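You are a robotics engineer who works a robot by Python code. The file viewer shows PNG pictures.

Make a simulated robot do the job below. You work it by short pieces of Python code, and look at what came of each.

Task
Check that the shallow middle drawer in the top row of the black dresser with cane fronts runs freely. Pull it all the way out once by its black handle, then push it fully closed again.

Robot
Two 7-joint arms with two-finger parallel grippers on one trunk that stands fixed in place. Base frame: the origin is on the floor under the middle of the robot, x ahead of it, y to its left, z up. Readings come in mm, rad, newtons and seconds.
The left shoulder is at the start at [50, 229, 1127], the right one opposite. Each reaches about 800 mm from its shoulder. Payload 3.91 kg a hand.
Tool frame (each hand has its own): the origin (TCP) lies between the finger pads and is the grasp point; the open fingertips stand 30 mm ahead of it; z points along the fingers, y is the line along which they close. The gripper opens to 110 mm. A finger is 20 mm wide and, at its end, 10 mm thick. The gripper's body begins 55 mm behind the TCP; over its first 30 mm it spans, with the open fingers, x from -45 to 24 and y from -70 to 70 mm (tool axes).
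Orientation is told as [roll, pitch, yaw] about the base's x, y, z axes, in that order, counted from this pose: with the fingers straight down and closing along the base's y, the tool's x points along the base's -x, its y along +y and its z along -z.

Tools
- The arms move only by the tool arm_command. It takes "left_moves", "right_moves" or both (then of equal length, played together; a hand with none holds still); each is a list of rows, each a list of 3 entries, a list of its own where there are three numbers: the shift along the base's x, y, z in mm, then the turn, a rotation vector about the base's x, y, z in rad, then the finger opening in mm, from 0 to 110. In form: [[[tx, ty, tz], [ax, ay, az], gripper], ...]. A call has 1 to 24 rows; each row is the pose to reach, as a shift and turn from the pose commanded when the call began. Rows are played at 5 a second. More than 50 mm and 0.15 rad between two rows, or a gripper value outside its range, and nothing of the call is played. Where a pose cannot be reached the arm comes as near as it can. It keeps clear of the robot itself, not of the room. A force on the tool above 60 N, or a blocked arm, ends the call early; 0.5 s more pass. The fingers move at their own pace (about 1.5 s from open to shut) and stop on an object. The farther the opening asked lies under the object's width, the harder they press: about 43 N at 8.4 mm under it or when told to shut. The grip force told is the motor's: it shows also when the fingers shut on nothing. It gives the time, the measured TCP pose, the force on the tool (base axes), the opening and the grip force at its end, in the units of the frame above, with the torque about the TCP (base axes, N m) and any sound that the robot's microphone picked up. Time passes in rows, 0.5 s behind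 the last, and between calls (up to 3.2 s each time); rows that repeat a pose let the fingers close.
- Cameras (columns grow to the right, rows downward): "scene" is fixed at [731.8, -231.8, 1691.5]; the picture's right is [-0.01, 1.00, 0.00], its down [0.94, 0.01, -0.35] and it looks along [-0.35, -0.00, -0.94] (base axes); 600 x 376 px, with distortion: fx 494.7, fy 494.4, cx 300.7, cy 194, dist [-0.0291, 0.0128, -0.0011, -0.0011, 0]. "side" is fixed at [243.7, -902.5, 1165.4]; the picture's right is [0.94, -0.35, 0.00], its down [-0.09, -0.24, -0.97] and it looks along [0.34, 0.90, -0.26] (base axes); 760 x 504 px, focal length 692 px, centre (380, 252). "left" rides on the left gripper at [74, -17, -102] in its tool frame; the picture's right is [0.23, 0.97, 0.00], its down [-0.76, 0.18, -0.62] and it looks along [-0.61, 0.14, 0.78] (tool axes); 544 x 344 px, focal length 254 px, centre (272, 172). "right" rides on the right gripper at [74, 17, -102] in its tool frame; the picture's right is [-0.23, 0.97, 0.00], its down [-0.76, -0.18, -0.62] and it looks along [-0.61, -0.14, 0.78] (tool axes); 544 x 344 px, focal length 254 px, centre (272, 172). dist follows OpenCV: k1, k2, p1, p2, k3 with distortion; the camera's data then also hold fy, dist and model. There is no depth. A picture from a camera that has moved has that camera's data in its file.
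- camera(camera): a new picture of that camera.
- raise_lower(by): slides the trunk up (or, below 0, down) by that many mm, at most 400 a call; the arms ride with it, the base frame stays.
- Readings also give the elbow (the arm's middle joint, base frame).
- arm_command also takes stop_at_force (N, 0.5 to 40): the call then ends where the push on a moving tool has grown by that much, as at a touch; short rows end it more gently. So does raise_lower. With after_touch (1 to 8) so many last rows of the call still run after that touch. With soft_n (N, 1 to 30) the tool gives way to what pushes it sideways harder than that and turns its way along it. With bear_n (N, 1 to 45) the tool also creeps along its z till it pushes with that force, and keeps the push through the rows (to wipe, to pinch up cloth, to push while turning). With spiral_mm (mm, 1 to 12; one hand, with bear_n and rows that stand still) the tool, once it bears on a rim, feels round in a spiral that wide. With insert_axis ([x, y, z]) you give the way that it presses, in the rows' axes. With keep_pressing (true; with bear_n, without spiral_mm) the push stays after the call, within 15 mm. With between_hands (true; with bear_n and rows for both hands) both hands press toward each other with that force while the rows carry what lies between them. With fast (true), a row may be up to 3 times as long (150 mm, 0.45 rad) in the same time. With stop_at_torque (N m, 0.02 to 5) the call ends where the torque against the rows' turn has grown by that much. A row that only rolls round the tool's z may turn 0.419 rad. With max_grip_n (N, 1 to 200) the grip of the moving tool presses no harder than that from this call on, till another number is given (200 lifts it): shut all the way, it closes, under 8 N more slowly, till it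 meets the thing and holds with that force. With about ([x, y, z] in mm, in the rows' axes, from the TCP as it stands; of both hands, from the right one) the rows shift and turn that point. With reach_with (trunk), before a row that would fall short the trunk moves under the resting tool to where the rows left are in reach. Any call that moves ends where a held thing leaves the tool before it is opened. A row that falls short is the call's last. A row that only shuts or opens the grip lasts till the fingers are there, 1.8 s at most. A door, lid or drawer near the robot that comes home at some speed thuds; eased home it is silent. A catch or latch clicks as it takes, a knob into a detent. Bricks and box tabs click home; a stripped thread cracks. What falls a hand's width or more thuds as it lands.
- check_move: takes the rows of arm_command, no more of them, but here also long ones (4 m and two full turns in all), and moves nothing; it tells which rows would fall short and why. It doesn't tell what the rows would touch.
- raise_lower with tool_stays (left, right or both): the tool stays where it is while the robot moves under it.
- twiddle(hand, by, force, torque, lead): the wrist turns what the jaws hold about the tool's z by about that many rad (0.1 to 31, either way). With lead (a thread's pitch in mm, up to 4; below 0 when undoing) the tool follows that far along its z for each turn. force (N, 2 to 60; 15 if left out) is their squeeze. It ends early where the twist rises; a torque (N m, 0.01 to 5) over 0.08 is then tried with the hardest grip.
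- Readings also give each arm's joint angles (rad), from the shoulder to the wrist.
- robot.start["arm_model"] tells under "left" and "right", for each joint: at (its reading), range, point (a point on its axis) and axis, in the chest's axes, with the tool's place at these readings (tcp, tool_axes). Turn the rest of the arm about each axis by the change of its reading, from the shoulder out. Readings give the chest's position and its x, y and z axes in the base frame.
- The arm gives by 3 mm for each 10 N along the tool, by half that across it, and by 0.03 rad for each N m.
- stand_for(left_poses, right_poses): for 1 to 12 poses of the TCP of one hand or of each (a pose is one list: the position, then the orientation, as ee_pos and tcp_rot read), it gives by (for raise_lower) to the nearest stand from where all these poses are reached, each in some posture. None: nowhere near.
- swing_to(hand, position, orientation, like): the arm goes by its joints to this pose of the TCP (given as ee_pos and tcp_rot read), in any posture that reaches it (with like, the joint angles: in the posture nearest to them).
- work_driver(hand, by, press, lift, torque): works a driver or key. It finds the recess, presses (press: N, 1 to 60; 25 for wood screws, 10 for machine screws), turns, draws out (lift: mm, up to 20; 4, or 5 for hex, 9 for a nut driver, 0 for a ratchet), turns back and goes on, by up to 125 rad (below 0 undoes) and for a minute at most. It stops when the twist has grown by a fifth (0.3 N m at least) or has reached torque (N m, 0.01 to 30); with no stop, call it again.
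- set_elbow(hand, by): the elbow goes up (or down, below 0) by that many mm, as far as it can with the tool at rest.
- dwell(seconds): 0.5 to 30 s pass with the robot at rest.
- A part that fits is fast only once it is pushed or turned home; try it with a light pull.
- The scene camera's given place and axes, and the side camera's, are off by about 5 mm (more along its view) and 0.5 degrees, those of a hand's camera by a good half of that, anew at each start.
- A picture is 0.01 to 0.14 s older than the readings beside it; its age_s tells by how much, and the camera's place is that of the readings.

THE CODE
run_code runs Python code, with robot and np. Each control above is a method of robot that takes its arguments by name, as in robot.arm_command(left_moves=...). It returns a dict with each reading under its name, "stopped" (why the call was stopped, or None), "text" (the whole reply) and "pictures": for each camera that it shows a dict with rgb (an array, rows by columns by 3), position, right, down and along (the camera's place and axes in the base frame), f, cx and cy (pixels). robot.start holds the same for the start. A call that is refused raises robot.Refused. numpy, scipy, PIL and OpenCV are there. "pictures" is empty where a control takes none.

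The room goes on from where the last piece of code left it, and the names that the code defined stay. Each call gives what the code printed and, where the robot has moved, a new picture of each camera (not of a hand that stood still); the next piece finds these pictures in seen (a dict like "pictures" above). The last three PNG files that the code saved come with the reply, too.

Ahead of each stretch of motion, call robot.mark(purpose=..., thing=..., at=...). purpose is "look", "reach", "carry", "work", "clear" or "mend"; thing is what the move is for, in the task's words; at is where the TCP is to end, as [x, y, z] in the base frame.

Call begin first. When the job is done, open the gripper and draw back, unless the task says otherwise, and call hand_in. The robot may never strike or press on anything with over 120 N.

Request:
begin()

```text
The code runs in /workdir/runs/start0.
t: 0.0
left_ee_pos: [411.6, -65.8, 1100.9]
left_tcp_rot: [0.001, 0.0, 0.003]
left_ft_force: [0.4, -0.4, -0.5]
left_wrist_torque: [-0.02, 0.01, 0.0]
left_gripper_width: 110.0
left_gripper_force: 0.0
left_joint angles: [1.915, 0.037, -1.466, 1.386, -1.25, 1.742, -1.744]
left_elbow: [344.6, 218.9, 1233.1]
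right_ee_pos: [397.4, -417.9, 1062.8]
right_tcp_rot: [0.001, 0.0, 0.0]
right_ft_force: [0.0, -0.1, -0.5]
right_wrist_torque: [-0.03, -0.01, 0.02]
right_gripper_width: 109.8
right_gripper_force: 0.0
right_joint angles: [1.426, 1.309, -0.99, 1.78, -1.513, 2.011, -2.667]
right_elbow: [148.2, -524.5, 1123.2]
trunk travel left (down, up): [-347.0, 156.0]
chest position: [-0.9, 1.2, 1126.0]
chest axes: [[1.0, 0.0, 0.0], [0.0, 1.0, 0.0], [0.0, 0.0, 1.0]]
at 0 s; pictures: scene, right, left, side
```

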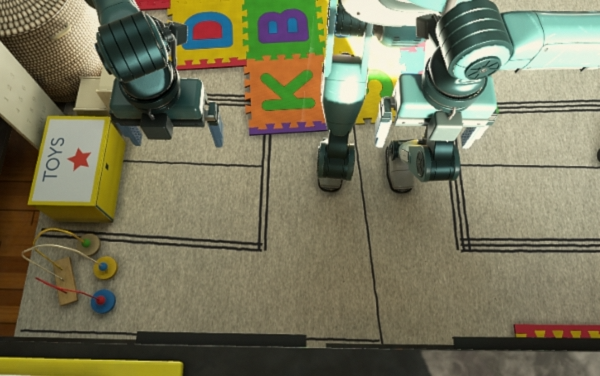

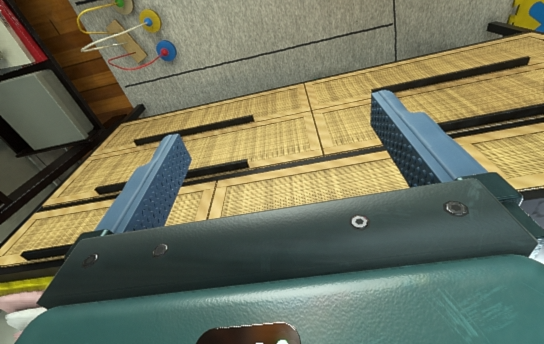

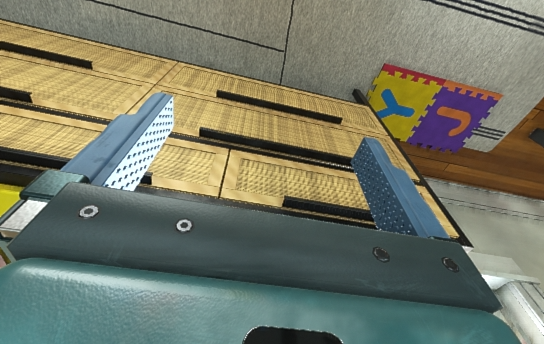

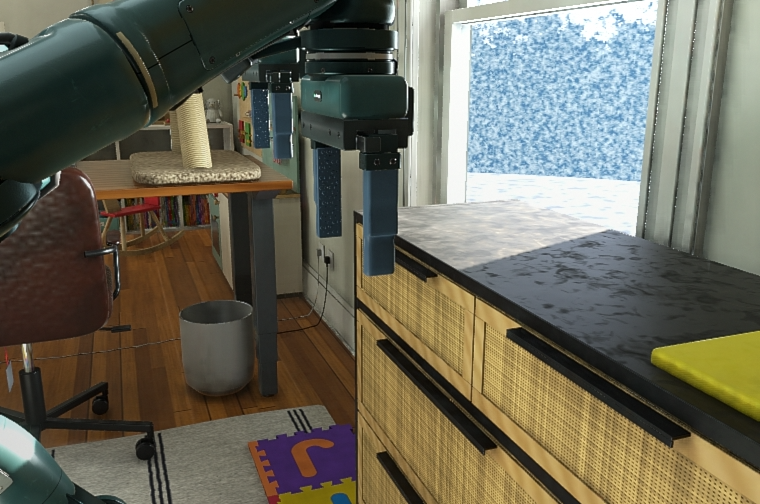

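```python
from PIL import Image
import cv2
P=robot.start['pictures']
for k,p in P.items():
    print(k,{a:(np.round(b,4).tolist() if a!='rgb' and not isinstance(b,str) else (b.shape if a=='rgb' else b)) for a,b in p.items()})
print({k:v for k,v in robot.start.items() if k not in('pictures','text')})
def crop(p,box,s,name):
    im=Image.fromarray(p['rgb']).crop(box); im=im.resize((im.width*s,im.height*s),Image.LANCZOS); im.save(name)
crop(P['scene'],(100,300,600,376),3,'a.png')
crop(P['side'],(460,280,760,504),4,'b.png')
crop(P['right'],(0,0,544,344),2,'c.png')
```

```text
scene {'position': [731.8, -231.8, 1691.5], 'right': [-0.0123, 0.9999, 0.0], 'down': [0.9351, 0.0115, -0.3542], 'along': [-0.3542, -0.0044, -0.9352], 'f': 494.7, 'cx': 300.7, 'cy': 194.0, 'fy': 494.4, 'dist': [-0.0291, 0.0128, -0.0011, -0.0011, 0.0], 'model': 'radial', 'age_s': 0.018, 'rgb': (376, 600, 3)}
right {'position': [324.9, -400.5, 1164.7], 'right': [0.2284, 0.9736, 0.0002], 'down': [0.7617, -0.1788, 0.6227], 'along': [0.6063, -0.1421, -0.7824], 'f': 253.9, 'cx': 272.0, 'cy': 172.0, 'age_s': 0.044, 'rgb': (344, 544, 3)}
left {'position': [338.7, -84.1, 1204.5], 'right': [-0.2304, 0.9731, -0.0013], 'down': [0.7608, 0.181, 0.6232], 'along': [0.6067, 0.1426, -0.7821], 'f': 253.9, 'cx': 272.0, 'cy': 172.0, 'age_s': 0.042, 'rgb': (344, 544, 3)}
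side {'position': [243.7, -902.5, 1165.4], 'right': [0.936, -0.352, 0.0], 'down': [-0.0912, -0.2424, -0.9659], 'along': [0.34, 0.9041, -0.259], 'f': 692.4, 'cx': 380.0, 'cy': 252.0, 'age_s': 0.039, 'rgb': (504, 760, 3)}
{'stopped': None, 't': 0.0, 'left_ee_pos': [411.6, -65.8, 1100.9], 'left_tcp_rot': [0.001, 0.0, 0.003], 'left_ft_force': [0.4, -0.4, -0.5], 'left_wrist_torque': [-0.02, 0.01, 0.0], 'left_gripper_width': 110.0, 'left_gripper_force': 0.0, 'left_joint angles': [1.915, 0.037, -1.466, 1.386, -1.25, 1.742, -1.744], 'left_elbow': [344.6, 218.9, 1233.1], 'right_ee_pos': [397.4, -417.9, 1062.8], 'right_tcp_rot': [0.001, 0.0, 0.0], 'right_ft_force': [0.0, -0.1, -0.5], 'right_wrist_torque': [-0.03, -0.01, 0.02], 'right_gripper_width': 109.8, 'right_gripper_force': 0.0, 'right_joint angles': [1.426, 1.309, -0.99, 1.78, -1.513, 2.011, -2.667], 'right_elbow': [148.2, -524.5, 1123.2], 'trunk travel left (down, up)': [-347.0, 156.0], 'chest position': [-0.9, 1.2, 1126.0], 'chest axes': [[1.0, 0.0, 0.0], [0.0, 1.0, 0.0], [0.0, 0.0, 1.0]], 'arm_model': {'left': {'at': [1.9155, 0.03578, -1.46677, 1.38614, -1.24931, 1.74097, -1.74341], 'range': [[-1.15192, 2.96706], [-0.40143, 2.56563], [-2.56563, 2.56563], [0.03491, 2.51327], [-2.86234, 2.86234], [-2.00713, 2.00713], [-3.00197, 3.00197]], 'point': [[50.0, 164.6, 0.0], [50.0, 229.0, 0.0], [137.5, 232.3, 31.4], [341.6, 220.2, 106.9], [376.5, 131.4, 129.4], [411.4, -66.6, 164.1], [411.4, -66.6, 109.1]], 'axis': [[0.0, -1.0, 0.0], [-0.3379, 0.0, 0.9412], [-0.9406, -0.0358, -0.3377], [0.3395, -0.1038, -0.9348], [-0.1711, 0.9705, -0.1699], [0.9848, 0.1737, 0.0003], [-0.0004, 0.0004, 1.0]], 'slides': [False, False, False, False, False, False, False], 'tcp': [411.5, -66.7, -25.9], 'tool_axes': [[-1.0, -0.0019, -0.0004], [-0.0019, 1.0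, -0.0004], [0.0004, -0.0004, -1.0]]}, 'right': {'at': [1.42524, 1.30847, -0.98873, 1.78111, -1.51285, 2.00992, -2.66704], 'range': [[-1.15192, 2.96706], [-0.40143, 2.56563], [-2.56563, 2.56563], [0.03491, 2.51327], [-2.86234, 2.86234], [-2.00713, 2.00713], [-3.00197, 3.00197]], 'point': [[50.0, -164.6, 0.0], [50.0, -229.0, 0.0], [73.9, -318.8, -3.5], [147.1, -524.1, -3.1], [233.1, -502.4, 38.7], [397.3, -418.0, 125.5], [397.3, -418.0, 70.5]], 'axis': [[0.0, -1.0, 0.0], [-0.1451, 0.0, -0.9894], [0.2565, -0.9658, -0.0376], [-0.4041, -0.1425, 0.9036], [0.8052, 0.4134, 0.4253], [-0.4568, 0.8896, 0.0001], [0.0001, 0.0001, -1.0]], 'slides': [False, False, False, False, False, False, False], 'tcp': [397.3, -418.0, -64.5], 'tool_axes': [[-1.0, 0.0002, -0.0001], [0.0002, 1.0, 0.0001], [0.0001, 0.0001, -1.0]]}}}
at 0 s; pictures: a.png, b.png, c.png
```

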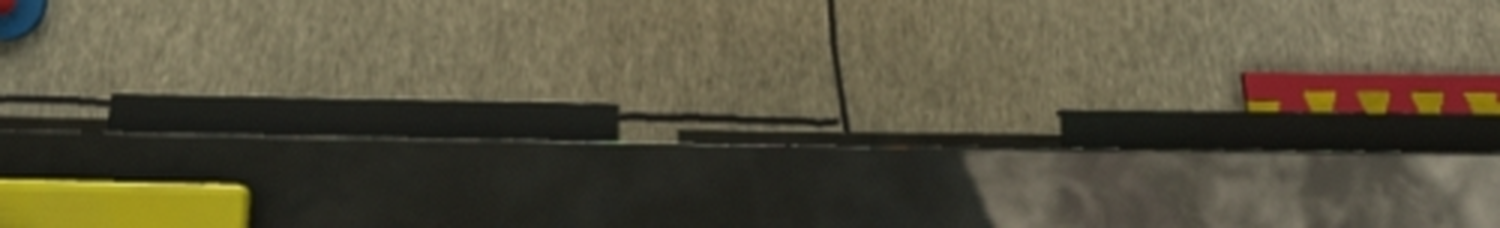

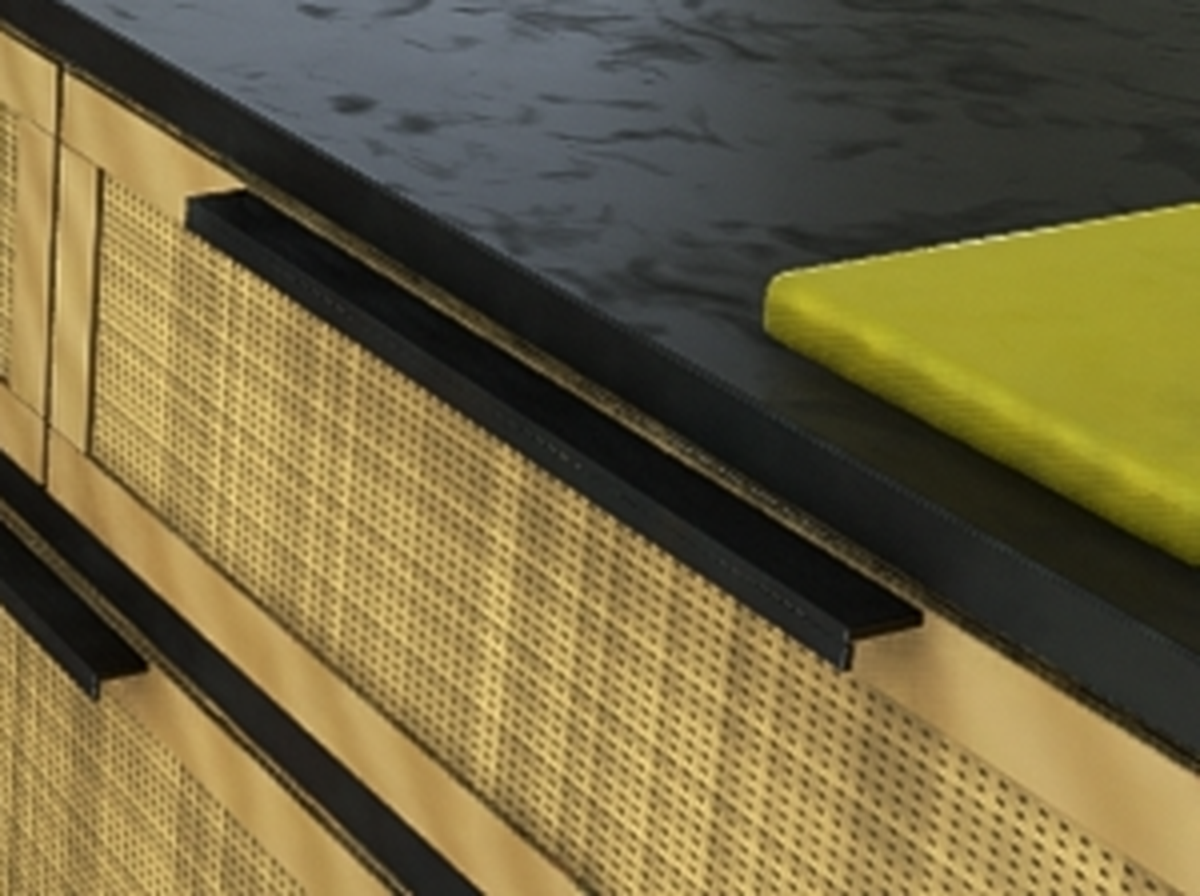

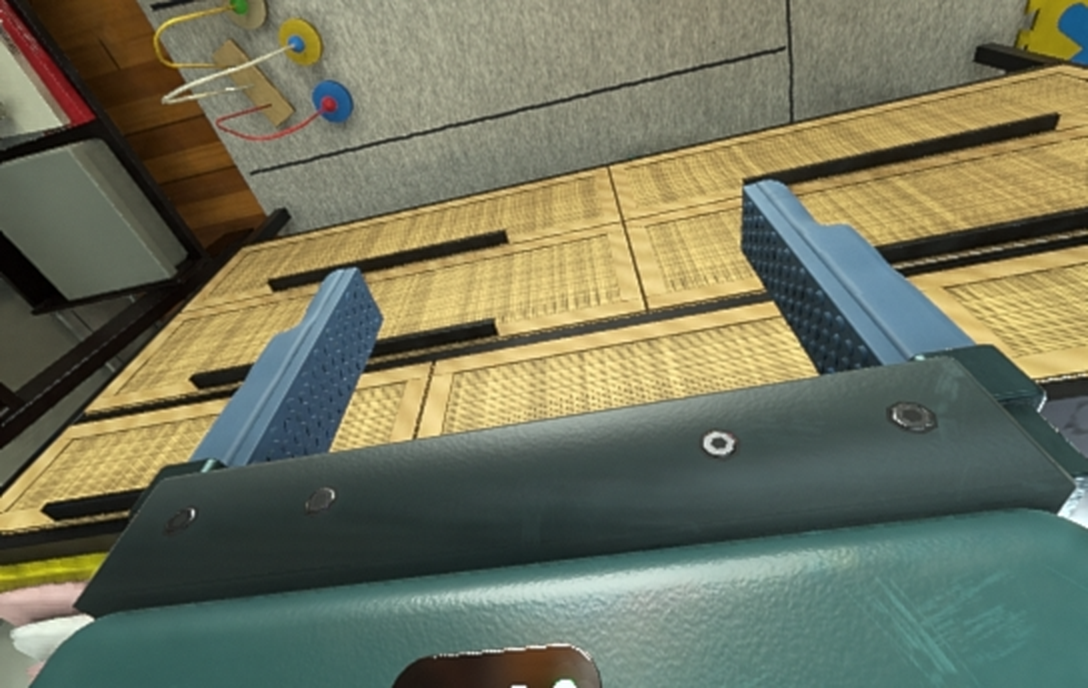

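```python
def ray(p,u,v):
    if 'dist' in p:
        K=np.array([[p['f'],0,p['cx']],[0,p['fy'],p['cy']],[0,0,1]])
        x,y=cv2.undistortPoints(np.array([[[u,v]]],float),K,np.array(p['dist']))[0,0]
    else: x,y=(u-p['cx'])/p['f'],(v-p['cy'])/p['f']
    d=np.array(p['along'])+x*np.array(p['right'])+y*np.array(p['down'])
    return np.array(p['position'],float),d/np.linalg.norm(d)
def tri(*rs):
    A=np.zeros((3,3));b=np.zeros(3)
    for o,d in rs:
        M=np.eye(3)-np.outer(d,d);A+=M;b+=M@o
    X=np.linalg.solve(A,b)
    return X.round(1),[round(float(np.linalg.norm(np.cross(X-o,d))),1) for o,d in rs]
def onplane(r,ax,val):
    o,d=r;return (o+d*(val-o[ax])/d[ax]).round(1)
def proj(p,X):
    v=np.array(X,float)-np.array(p['position']);z=v@np.array(p['along'])
    return (p['cx']+p['f']*(v@np.array(p['right']))/z,p['cy']+p['f']*(v@np.array(p['down']))/z)
S,D=P['scene'],P['side']
print('near front top',tri(ray(S,136.6,331.3),ray(D,671.6,437.6)))
print('far front top',tri(ray(S,305.7,334.6),ray(D,506.6,329.6)))
print('near back',tri(ray(S,136,343),ray(D,690,433.5)))
print('yellow corner',tri(ray(S,182,362),ray(D,653,349)))
print('left handle near', tri(ray(S,453,337),ray(D,426,277)))
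crop(D,(650,410,710,460),16,'a.png')
crop(D,(340,190,560,400),5,'b.png')
crop(P['left'],(0,0,544,344),2,'c.png')
```

```text
near front top (array([ 659.7, -499. ,  862.6]), [1.1, 1.1])
far front top (array([ 661.5, -224.5,  859. ]), [0.1, 0.1])
near back (array([ 678.8, -498.4,  862.3]), [0.1, 0.1])
yellow corner (array([ 708.7, -412.9,  901.6]), [0.8, 0.8])
left handle near (array([663.4,  16.4, 855.9]), [0.6, 0.6])
at 0 s; pictures: a.png, b.png, c.png
```

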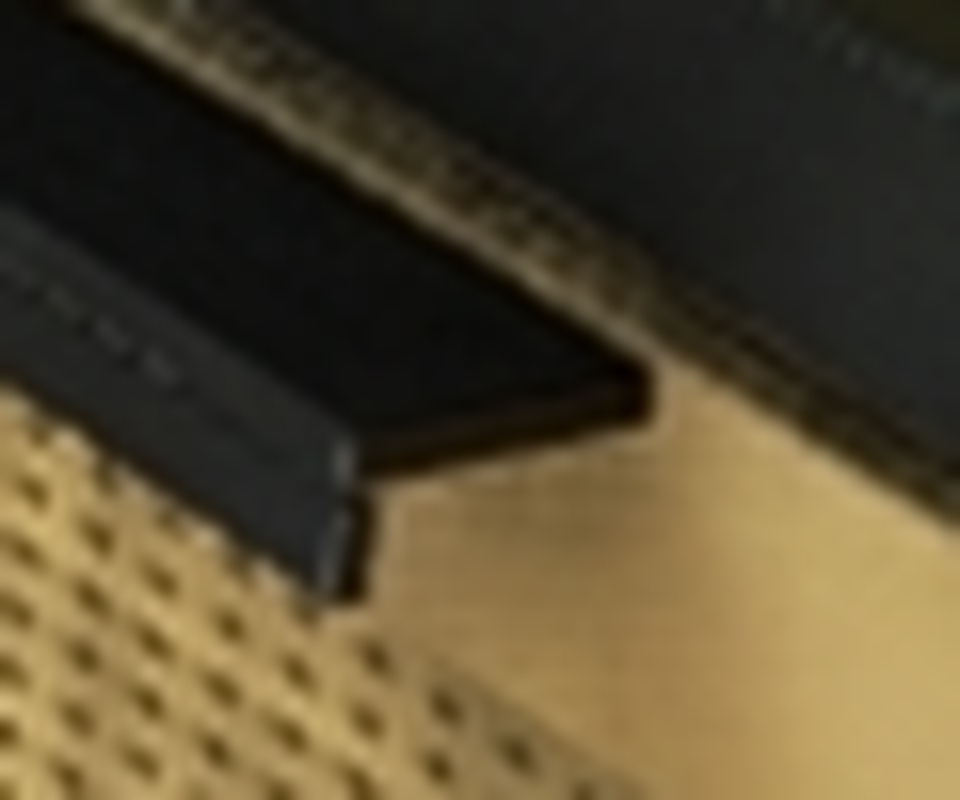

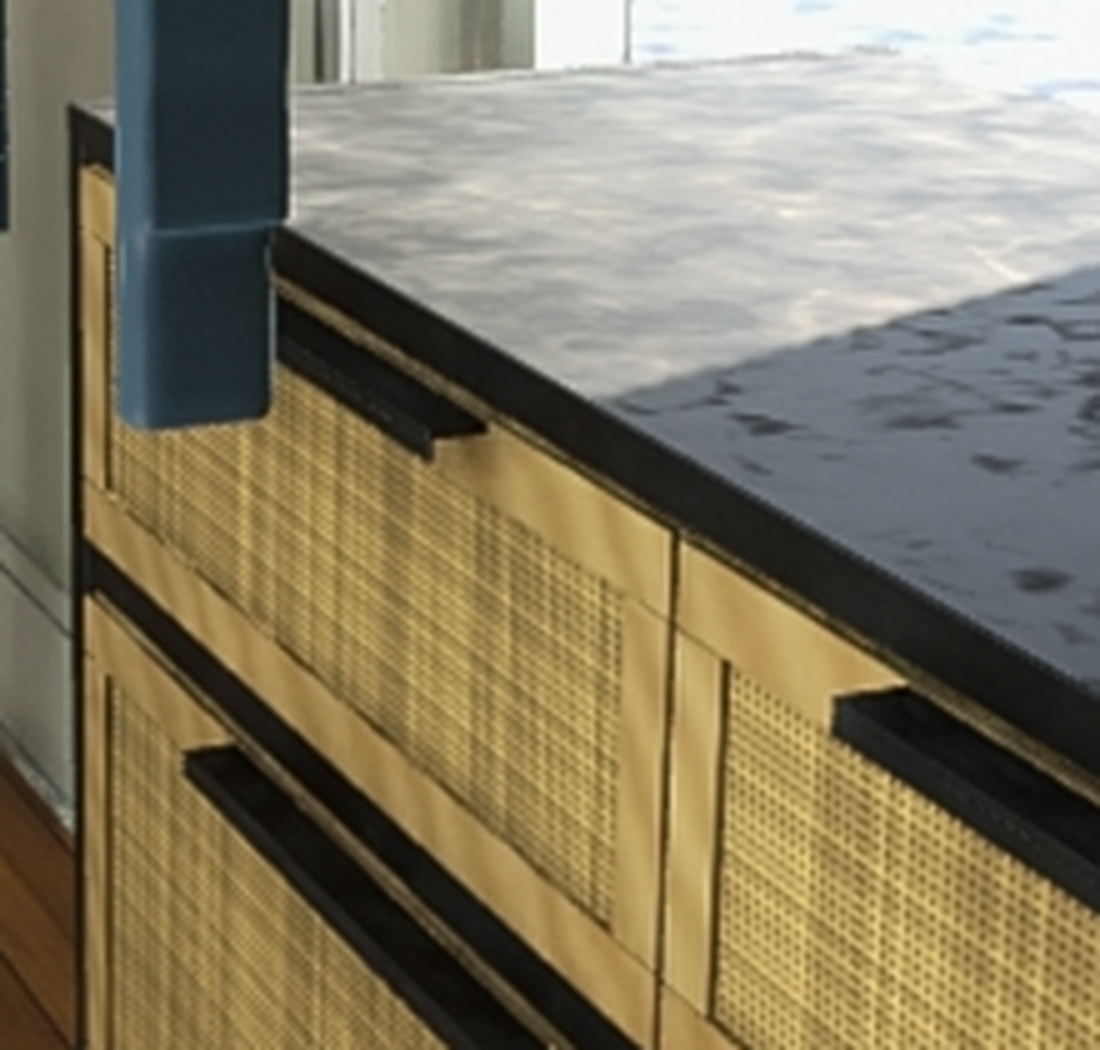

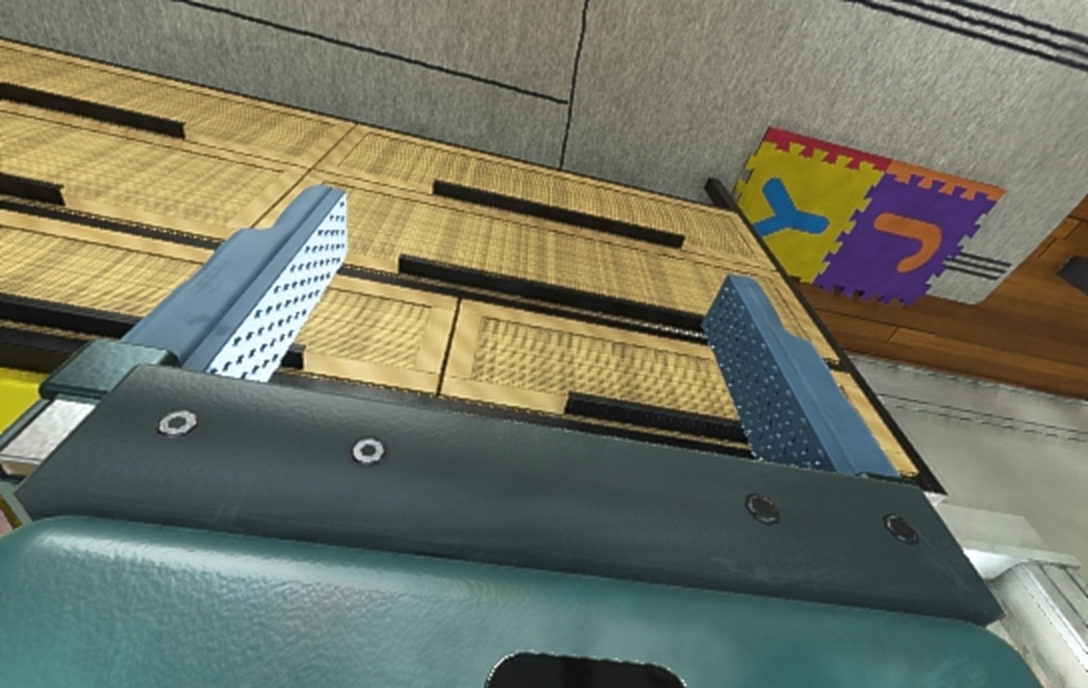

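```python
from scipy.spatial.transform import Rotation as Rot
R0=np.diag([-1.,1,-1])
def Rof(rpy): return Rot.from_euler('xyz',rpy).as_matrix()@R0
def rpy(R): return Rot.from_matrix(R@R0.T).as_euler('xyz')
RA=np.array([[0,1,0],[0,0,1],[1,0,0]],float).T
RB=np.array([[0,-1,0],[0,0,-1],[1,0,0]],float).T
print('lip bottom',onplane(ray(D,670.3,447.3),1,-499),'top',onplane(ray(D,671.0,437),1,-499),'back',onplane(ray(D,690.4,432.8),1,-499),onplane(ray(D,690.2,436),1,-499))
p0=np.array(robot.start['right_ee_pos']);Rs=Rof(robot.start['right_tcp_rot'])
for n,R in(('A',RA),('B',RB)):
    rv=Rot.from_matrix(R@Rs.T).as_rotvec();print(n,rv,rpy(R))
    rows=[[(np.array(p)-p0).tolist(),rv.tolist(),50] for p in([560,-362,857],[648,-362,857],[500,-362,857],[400,-362,857],[330,-362,857],[270,-362,857])]
    print(robot.check_move(right_moves=rows)['text'])
    print(robot.stand_for(right_poses=[[648,-362,857,*rpy(R)],[300,-362,857,*rpy(R)]])['text'])
```

```text
lip bottom [ 658.1 -499.   853.8] top [ 657.5 -499.   863.6] back [ 678.4 -499.   863.4] [ 678.6 -499.   860.3]
A [ 1.20846314 -1.20846314 -1.20967221] [ 1.57079633  0.         -1.57079633]
every row is in reach
by: 0.0
B [-1.20993594 -1.20993594  1.20872661] [-1.57079633  0.          1.57079633]
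right hand would fall short: row 1, 2, 3, 4, 5, 6 (row 1: joint 5 at its end (1 is at the shoulder); short by 103.0 mm and 0.803 rad; another posture of the arm reaches the last pose; with reach_with the robot looks for a place from which the rows are in reach)
by: 0.0
at 0 s; pictures: scene, side
```

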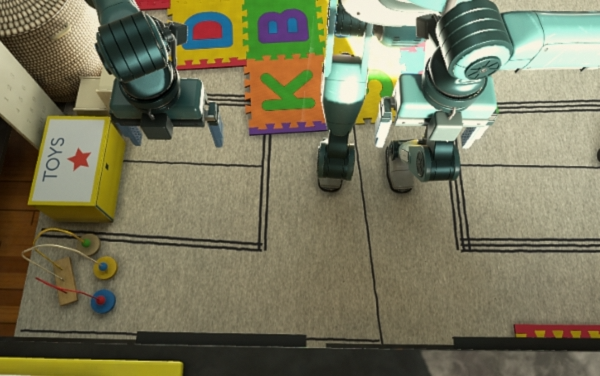

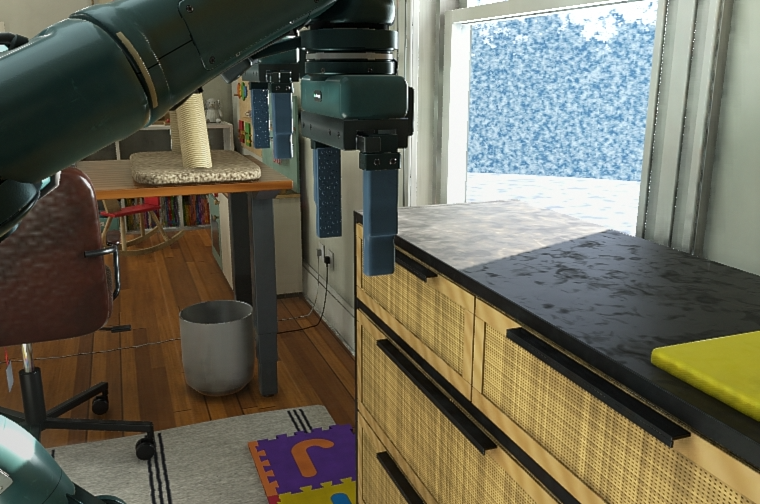

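```python
def ease(n,ramp=3):
    w=np.ones(n)
    for i in range(min(ramp,n//2)):
        w[i]=w[-1-i]=(i+1)/(ramp+1)
    return np.cumsum(w)/w.sum()
goal=np.array([605,-362,857.])
rv=Rot.from_matrix(RA@Rs.T).as_rotvec()
rows=[[((goal-p0)*s).tolist(),(rv*s).tolist(),float(110+(44-110)*s)] for s in ease(19)]
c=robot.check_move(right_moves=rows)['text'];print(c)
if c.startswith('every'):
    robot.mark(purpose='reach',thing='black handle of the middle top drawer',at=goal.tolist())
    r=robot.arm_command(right_moves=rows);print(r['text'])
```

```text
every row is in reach
t: 4.3
left_ee_pos: [411.6, -65.6, 1100.9]
left_tcp_rot: [0.001, 0.0, 0.003]
left_ft_force: [0.3, -0.1, 0.1]
left_wrist_torque: [0.0, -0.01, 0.0]
left_gripper_width: 110.0
left_gripper_force: 0.0
left_joint angles: [1.915, 0.037, -1.466, 1.386, -1.25, 1.742, -1.744]
left_elbow: [344.6, 218.9, 1233.1]
right_ee_pos: [604.6, -361.9, 856.3]
right_tcp_rot: [1.57, -0.001, -1.574]
right_ft_force: [0.7, 0.2, -0.2]
right_wrist_torque: [0.02, 0.0, 0.0]
right_gripper_width: 43.9
right_gripper_force: 0.0
right_joint angles: [0.159, 0.433, -0.047, 1.503, -2.88, 0.079, -1.398]
right_elbow: [114.4, -358.8, 850.9]
right joints allow a turn about the tool's z of: [3.491, -1.571]
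trunk travel left (down, up): [-347.0, 156.0]
chest position: [-0.9, 1.2, 1126.0]
chest axes: [[1.0, 0.0, 0.0], [0.0, 1.0, 0.0], [0.0, 0.0, 1.0]]
at 4 s; pictures: scene, right, side
```

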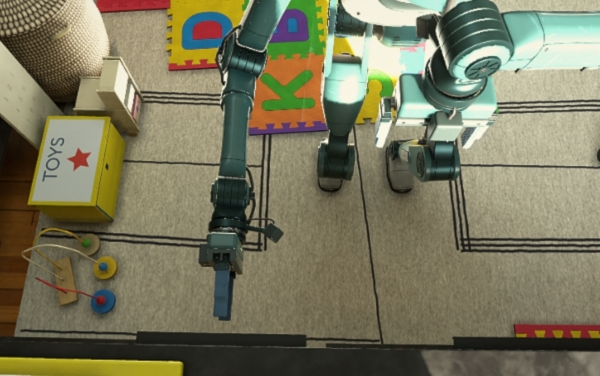

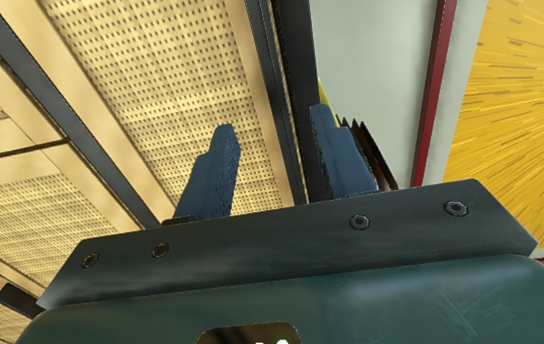

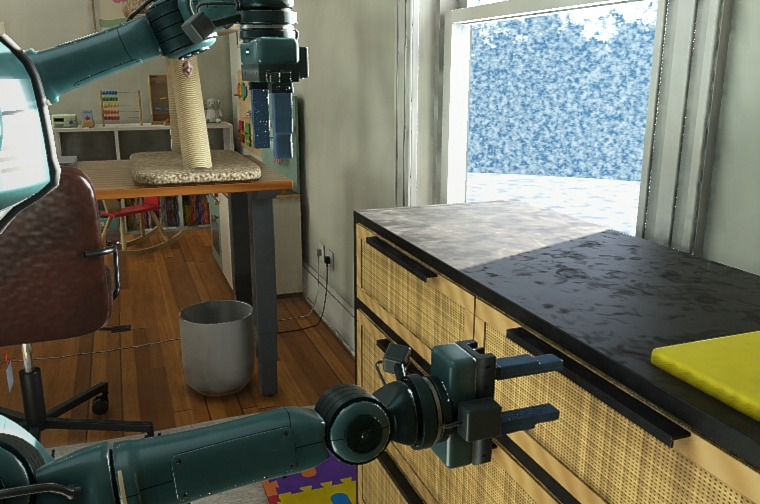

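```python
S,D,H=seen['scene'],seen['side'],seen['right']
pre=dict(seen)
crop(S,(195,295,255,355),14,'a.png')
crop(D,(510,335,610,435),10,'b.png')
crop(H,(190,60,370,220),6,'c.png')
print({k:v for k,v in H.items() if k!='rgb'})
for X in([634.6,-372,888.3],[634.6,-352,888.3],[634.6,-372,878.3],[634.6,-372,834.3],[634.6,-372,824.3]):
    print(X,np.round(proj(S,X),1),np.round(proj(D,X),1),np.round(proj(H,X),1))
for X in([660,-362,861],[660,-362,851],[680,-362,861]):print(X,np.round(proj(H,X),1))
```

```text
{'position': array([ 503.5, -289.3,  873.9]), 'right': array([ 4.000e-04, -2.263e-01,  9.741e-01]), 'down': array([-0.6233, -0.7618, -0.1767]), 'along': array([ 0.782 , -0.6071, -0.1414]), 'f': 253.9, 'cx': 272.0, 'cy': 172.0, 'age_s': 0.017}
[634.6, -372, 888.3] [213.2 314.8] [561.3 356.6] [327.3 136.2]
[634.6, -352, 888.3] [225.8 315. ] [549.7 349.2] [323.8 105.1]
[634.6, -372, 878.3] [214.3 315.6] [560.6 366. ] [310.5 139.5]
[634.6, -372, 834.3] [218.5 318.8] [557.6 406.3] [240.2 153.2]
[634.6, -372, 824.3] [219.4 319.5] [557.  415.2] [225.  156.2]
[660, -362, 861] [278.  111.8]
[660, -362, 851] [263.3 115. ]
[680, -362, 861] [277.5  99.8]
at 4 s; pictures: a.png, b.png, c.png
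```

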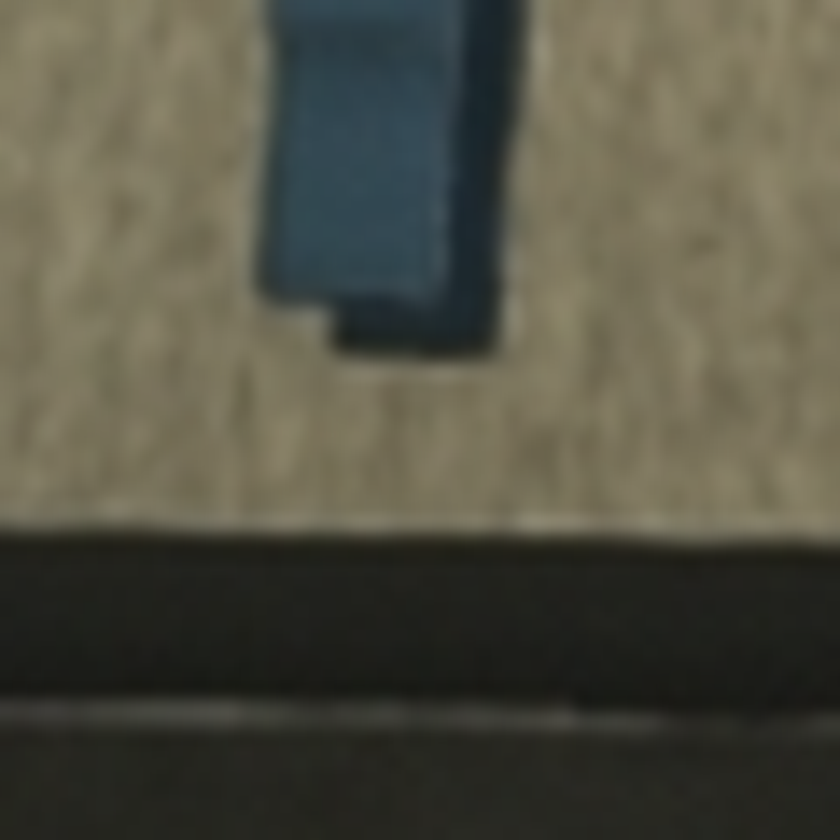

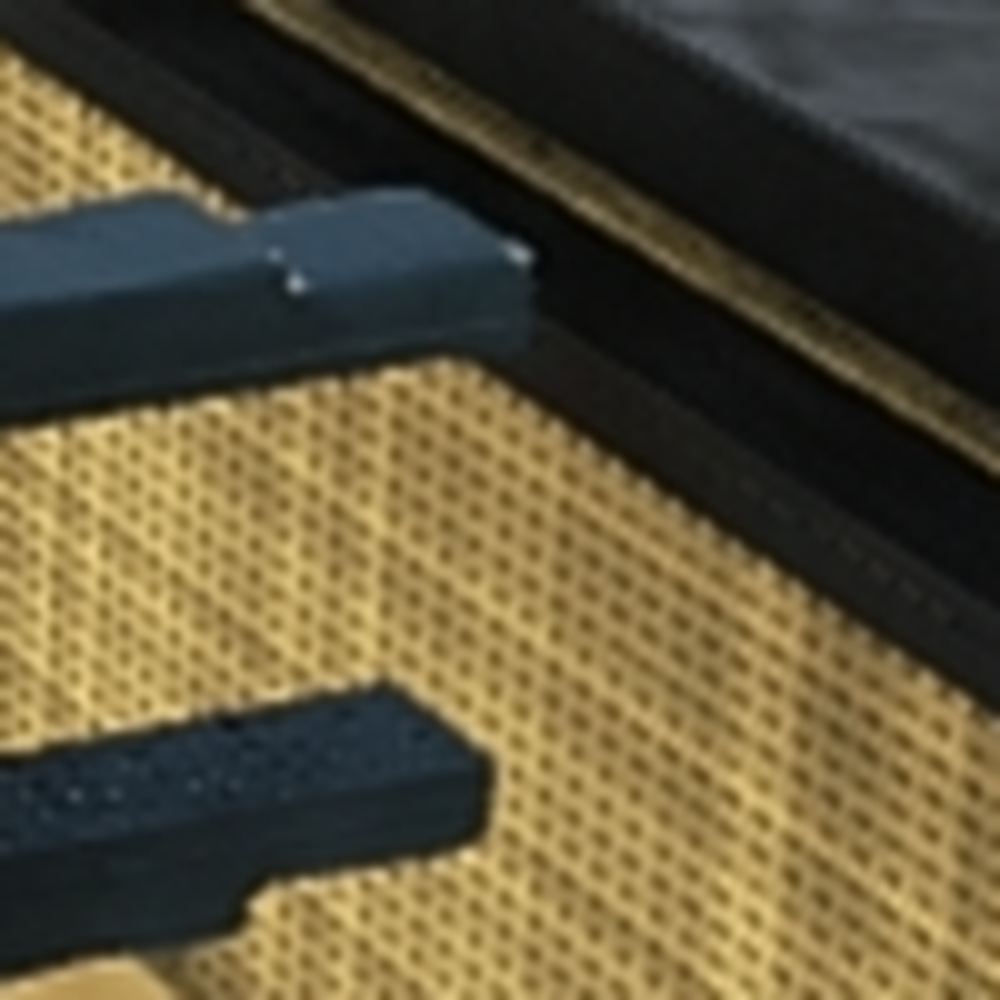

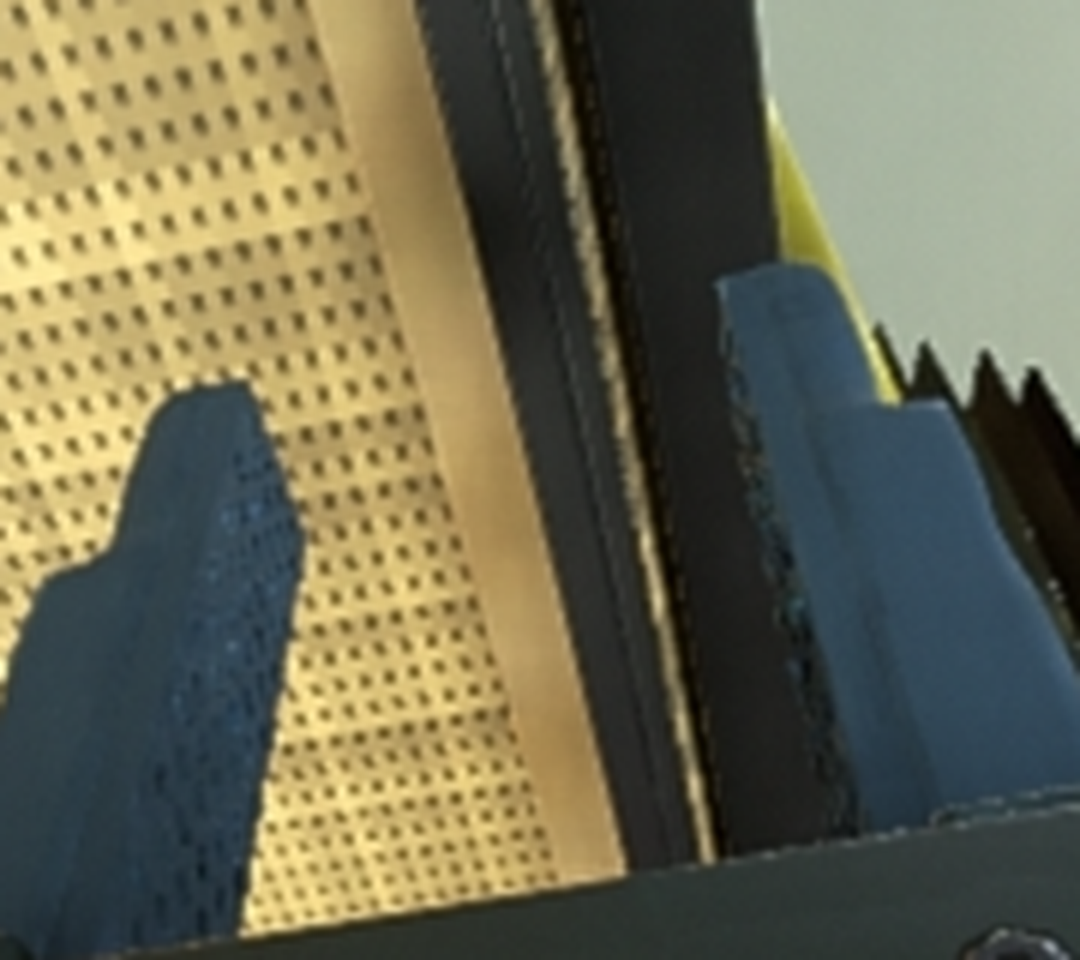

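```python
print(tri(ray(S,136.6+0.5,331.3-1.5),ray(D,671.2-1.5,437.2-4.3)),tri(ray(S,305.7+.5,334.6-1.5),ray(D,506.6-1.5,329.6-4.3)))
def show(r):
    print({k:r[k] for k in r if k.startswith('right') or k in('t','stopped','chest position')})
    print([l for l in r['text'].split('\n') if not l.startswith(('left','right','chest','trunk','t:'))])
robot.mark(purpose='reach',thing='black handle of the middle top drawer',at=[645,-362,861.5])
rows=[[[40*s,0,4.8*min(1,2*s)],[0,0,0],float(44-12*s)] for s in ease(8,1)]
r=robot.arm_command(right_moves=rows,stop_at_force=5);show(r)
```

```text
(array([ 658. , -497.5,  866.5]), [0.7, 0.7]) (array([ 659.6, -223.8,  864.5]), [0.1, 0.1])
{'stopped': None, 't': 6.4, 'right_ee_pos': [643.5, -363.3, 862.3], 'right_tcp_rot': [1.57, -0.001, -1.574], 'right_ft_force': [0.1, -0.1, -0.7], 'right_wrist_torque': [0.03, 0.0, -0.04], 'right_gripper_width': 32.3, 'right_gripper_force': 0.0, 'right_joint angles': [0.302, 0.421, -0.098, 1.351, -2.688, 0.065, -1.595], 'right_elbow': [153.5, -351.8, 864.9], "right joints allow a turn about the tool's z of": [5.236, -1.571], 'chest position': [-0.9, 1.2, 1125.9]}
[]
at 6 s; pictures: scene, right, side
```

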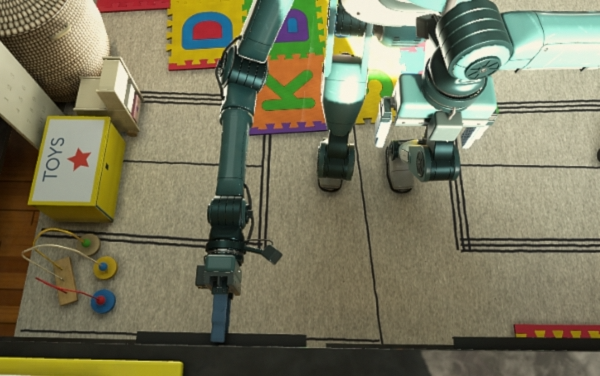

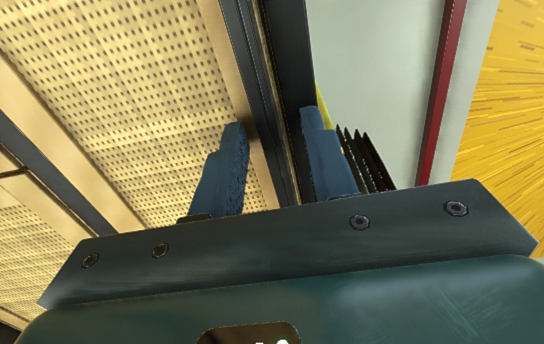

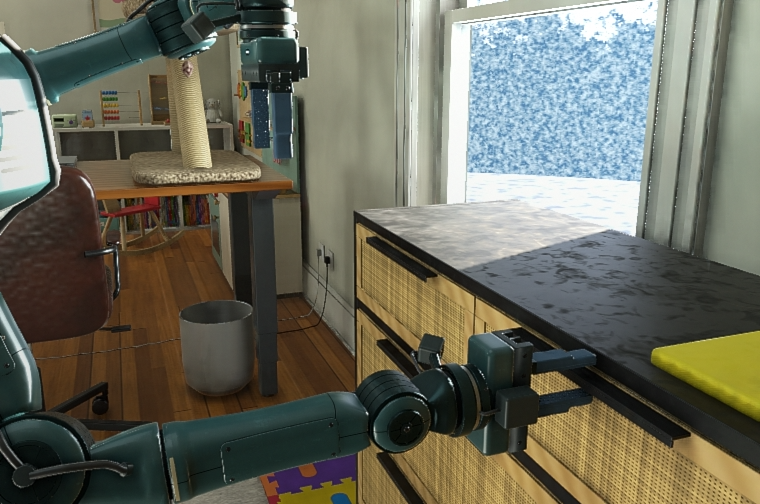

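```python
robot.mark(purpose='reach',thing='black handle of the middle top drawer',at=[644,-363,862])
r=robot.arm_command(right_moves=[[[0,0,0],[0,0,0],0]]);show(r)
g0=np.array(r['right_ee_pos'])
S=robot.camera(camera='scene')['pictures']['scene'];D=robot.camera(camera='side')['pictures']['side']
crop(S,(190,305,250,365),12,'a.png');crop(D,(530,335,630,435),8,'b.png')
# dresser depth and direction of its front
for uv in[(354,210),(520,200),(612,230),(759,277)]:print(onplane(ray(D,uv[0]-1.5,uv[1]-4),2,893))
for uv in[(136.6,331.3),(305.7,334.6),(453,337),(599,338)]:print(onplane(ray(P['scene'],*uv),2,866))
```

```text
{'stopped': None, 't': 7.8, 'right_ee_pos': [643.1, -363.5, 860.1], 'right_tcp_rot': [1.572, 0.001, -1.574], 'right_ft_force': [-0.3, 1.4, -3.2], 'right_mean force': [-0.1, 0.15, -0.44], 'right_wrist_torque': [-0.04, -0.16, -0.43], 'right_gripper_width': 10.4, 'right_gripper_force': 42.8, 'right_joint angles': [0.3, 0.421, -0.098, 1.351, -2.686, 0.059, -1.595], 'right_elbow': [153.5, -351.8, 864.9], "right joints allow a turn about the tool's z of": [5.411, -1.571], 'chest position': [1.0, -0.8, 1126.5]}
[]
[675.6 403.6 893. ]
[1048.8  382.5  893. ]
[1044.8   71.   893. ]
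[1044.5 -236.5  893. ]
[ 660.8 -498.7  866. ]
[ 662.1 -224.5  866. ]
[663.7  13.8 866. ]
[664.  252.6 866. ]
at 8 s; pictures: scene, right, side, a.png, b.png
```

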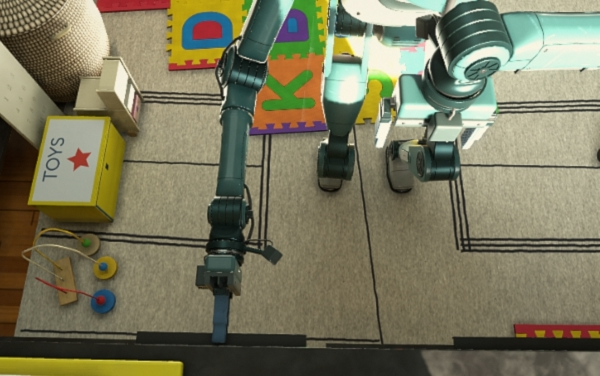

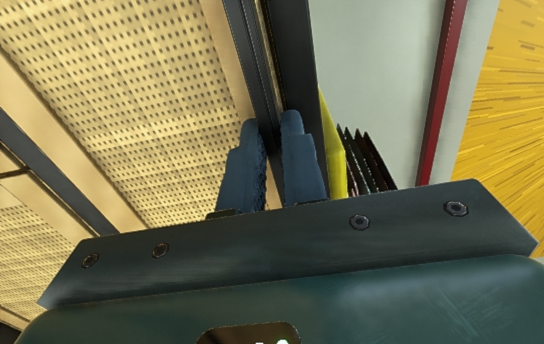

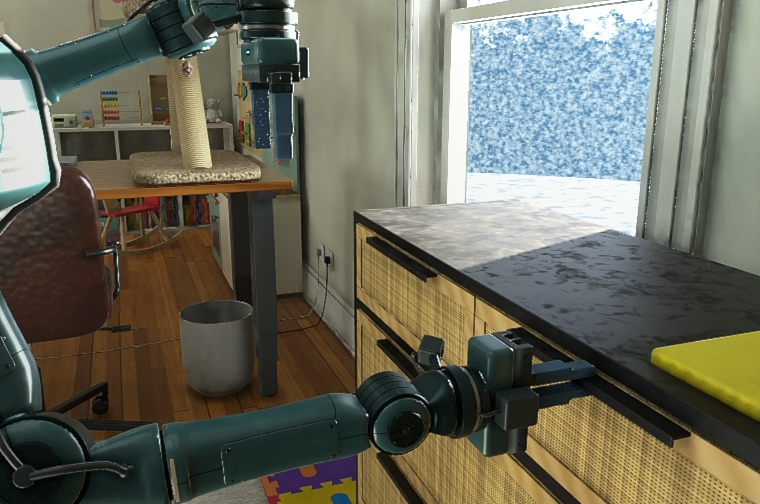

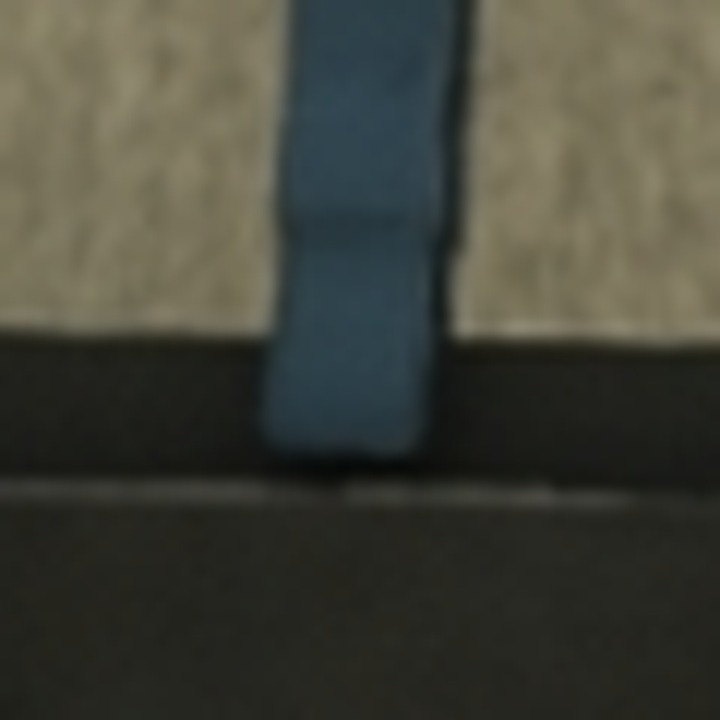

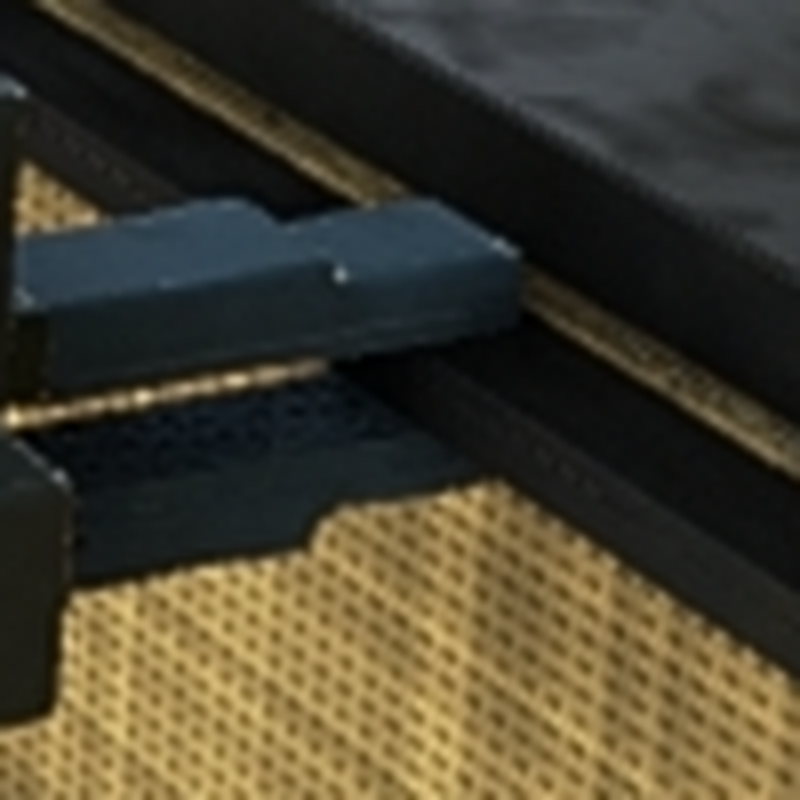

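```python
c=robot.check_move(right_moves=[[[-345*s,0,0],[0,0,0],0] for s in ease(23,0)])['text'];print(c)
if c.startswith('every'):
    robot.mark(purpose='work',thing='middle top drawer, pulled out by its black handle',at=[453,-363,860])
    r=robot.arm_command(right_moves=[[[-190*s,0,0],[0,0,0],0] for s in ease(24,0)],stop_at_force=25,soft_n=8);show(r)
```

```text
every row is in reach
{'stopped': None, 't': 15.8, 'right_ee_pos': [454.9, -362.7, 861.4], 'right_tcp_rot': [1.569, 0.0, -1.574], 'right_ft_force': [1.8, -2.4, -7.3], 'right_wrist_torque': [0.03, -0.07, 0.13], 'right_gripper_width': 10.4, 'right_gripper_force': 43.2, 'right_joint angles': [-0.375, 0.394, 0.192, 1.988, -2.676, 0.084, -1.602], 'right_elbow': [-35.0, -352.0, 854.3], "right joints allow a turn about the tool's z of": [2.443, -1.571], 'chest position': [1.3, -1.1, 1126.5]}
[]
at 16 s; pictures: scene, right, side
```

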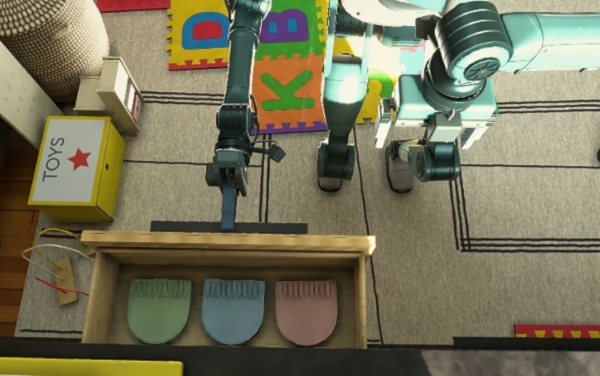

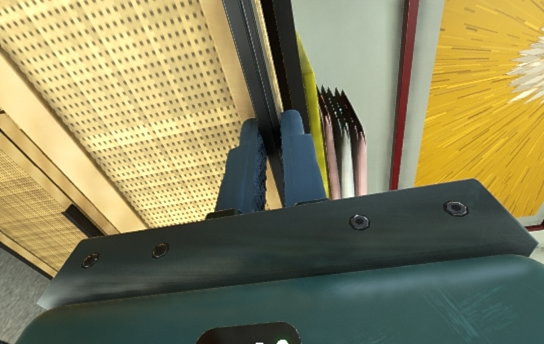

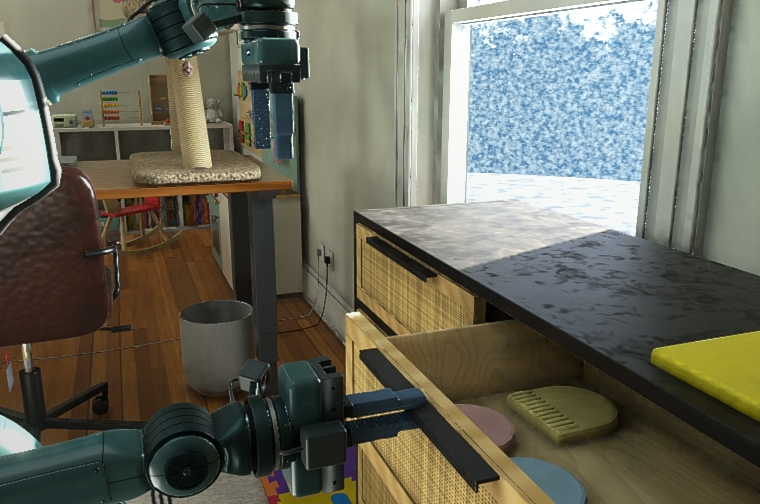

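```python
robot.mark(purpose='work',thing='middle top drawer, pulled out to its stop',at=[350,-363,860])
r=robot.arm_command(right_moves=[[[-140*s,0,-1*s],[0,0,0],0] for s in ease(24,0)],stop_at_force=14,soft_n=8);show(r)
print('out',g0[0]-r['right_ee_pos'][0])
```

```text
{'stopped': "stopped in row 18 (right hand): the force on the tool changed by as much as was asked; the commanded pose now lies on the row's line, as far along as the tool got", 't': 20.4, 'right_ee_pos': [364.8, -363.3, 860.7], 'right_tcp_rot': [1.573, 0.0, -1.569], 'right_ft_force': [3.0, 1.8, -0.3], 'right_wrist_torque': [-0.41, 0.15, -0.1], 'right_gripper_width': 10.4, 'right_gripper_force': 43.5, 'right_joint angles': [-0.73, 0.4, 0.283, 2.161, -2.634, -0.084, -1.595], 'right_elbow': [-124.8, -352.7, 902.2], "right joints allow a turn about the tool's z of": [5.411, -1.571], 'chest position': [1.3, -0.7, 1126.6]}
["stopped in row 18 (right hand): the force on the tool changed by as much as was asked; the commanded pose now lies on the row's line, as far along as the tool got"]
out 278.3
at 20 s; pictures: scene, right, side
```

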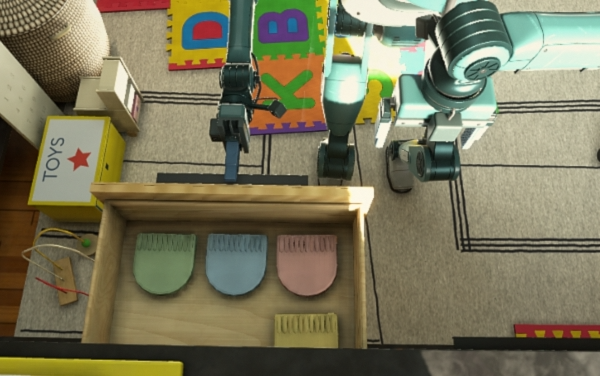

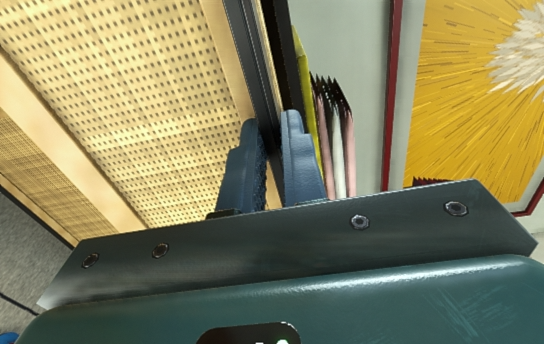

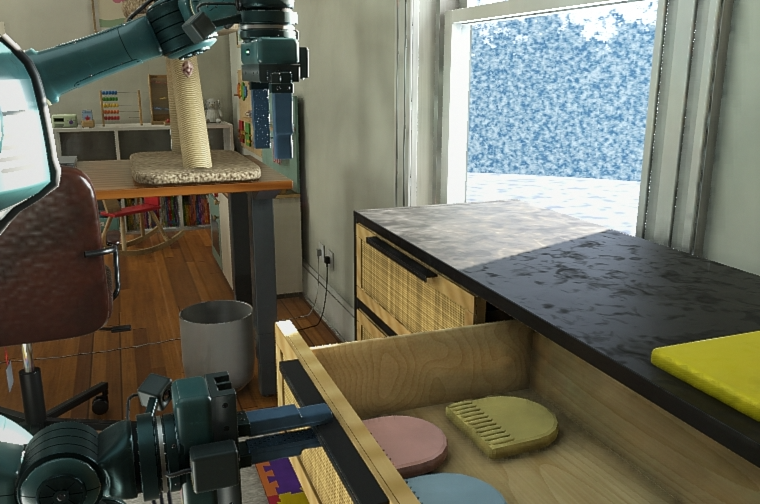

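```python
S,D=seen['scene'],seen['side']
im=Image.fromarray((255*(D['rgb']/255.)**0.6).astype('uint8')).crop((400,280,700,504)).resize((1200,896),Image.LANCZOS);im.save('a.png')
w=onplane(ray(S,358,330),2,845);print('left wall',w)
for uv in[(531,335),(526,380)]:print(onplane(ray(D,uv[0]-1.5,uv[1]-4),1,w[1]))
print('handle',onplane(ray(S,307.5,175.5),2,866),onplane(ray(S,158,172.5),2,866))
```

```text
left wall [ 652.  -137.5  845. ]
[ 751.8 -137.5  812.5]
[ 748.1 -137.5  745.6]
handle [ 383.2 -223.8  866. ] [ 380.6 -495.4  866. ]
at 20 s; pictures: a.png
```

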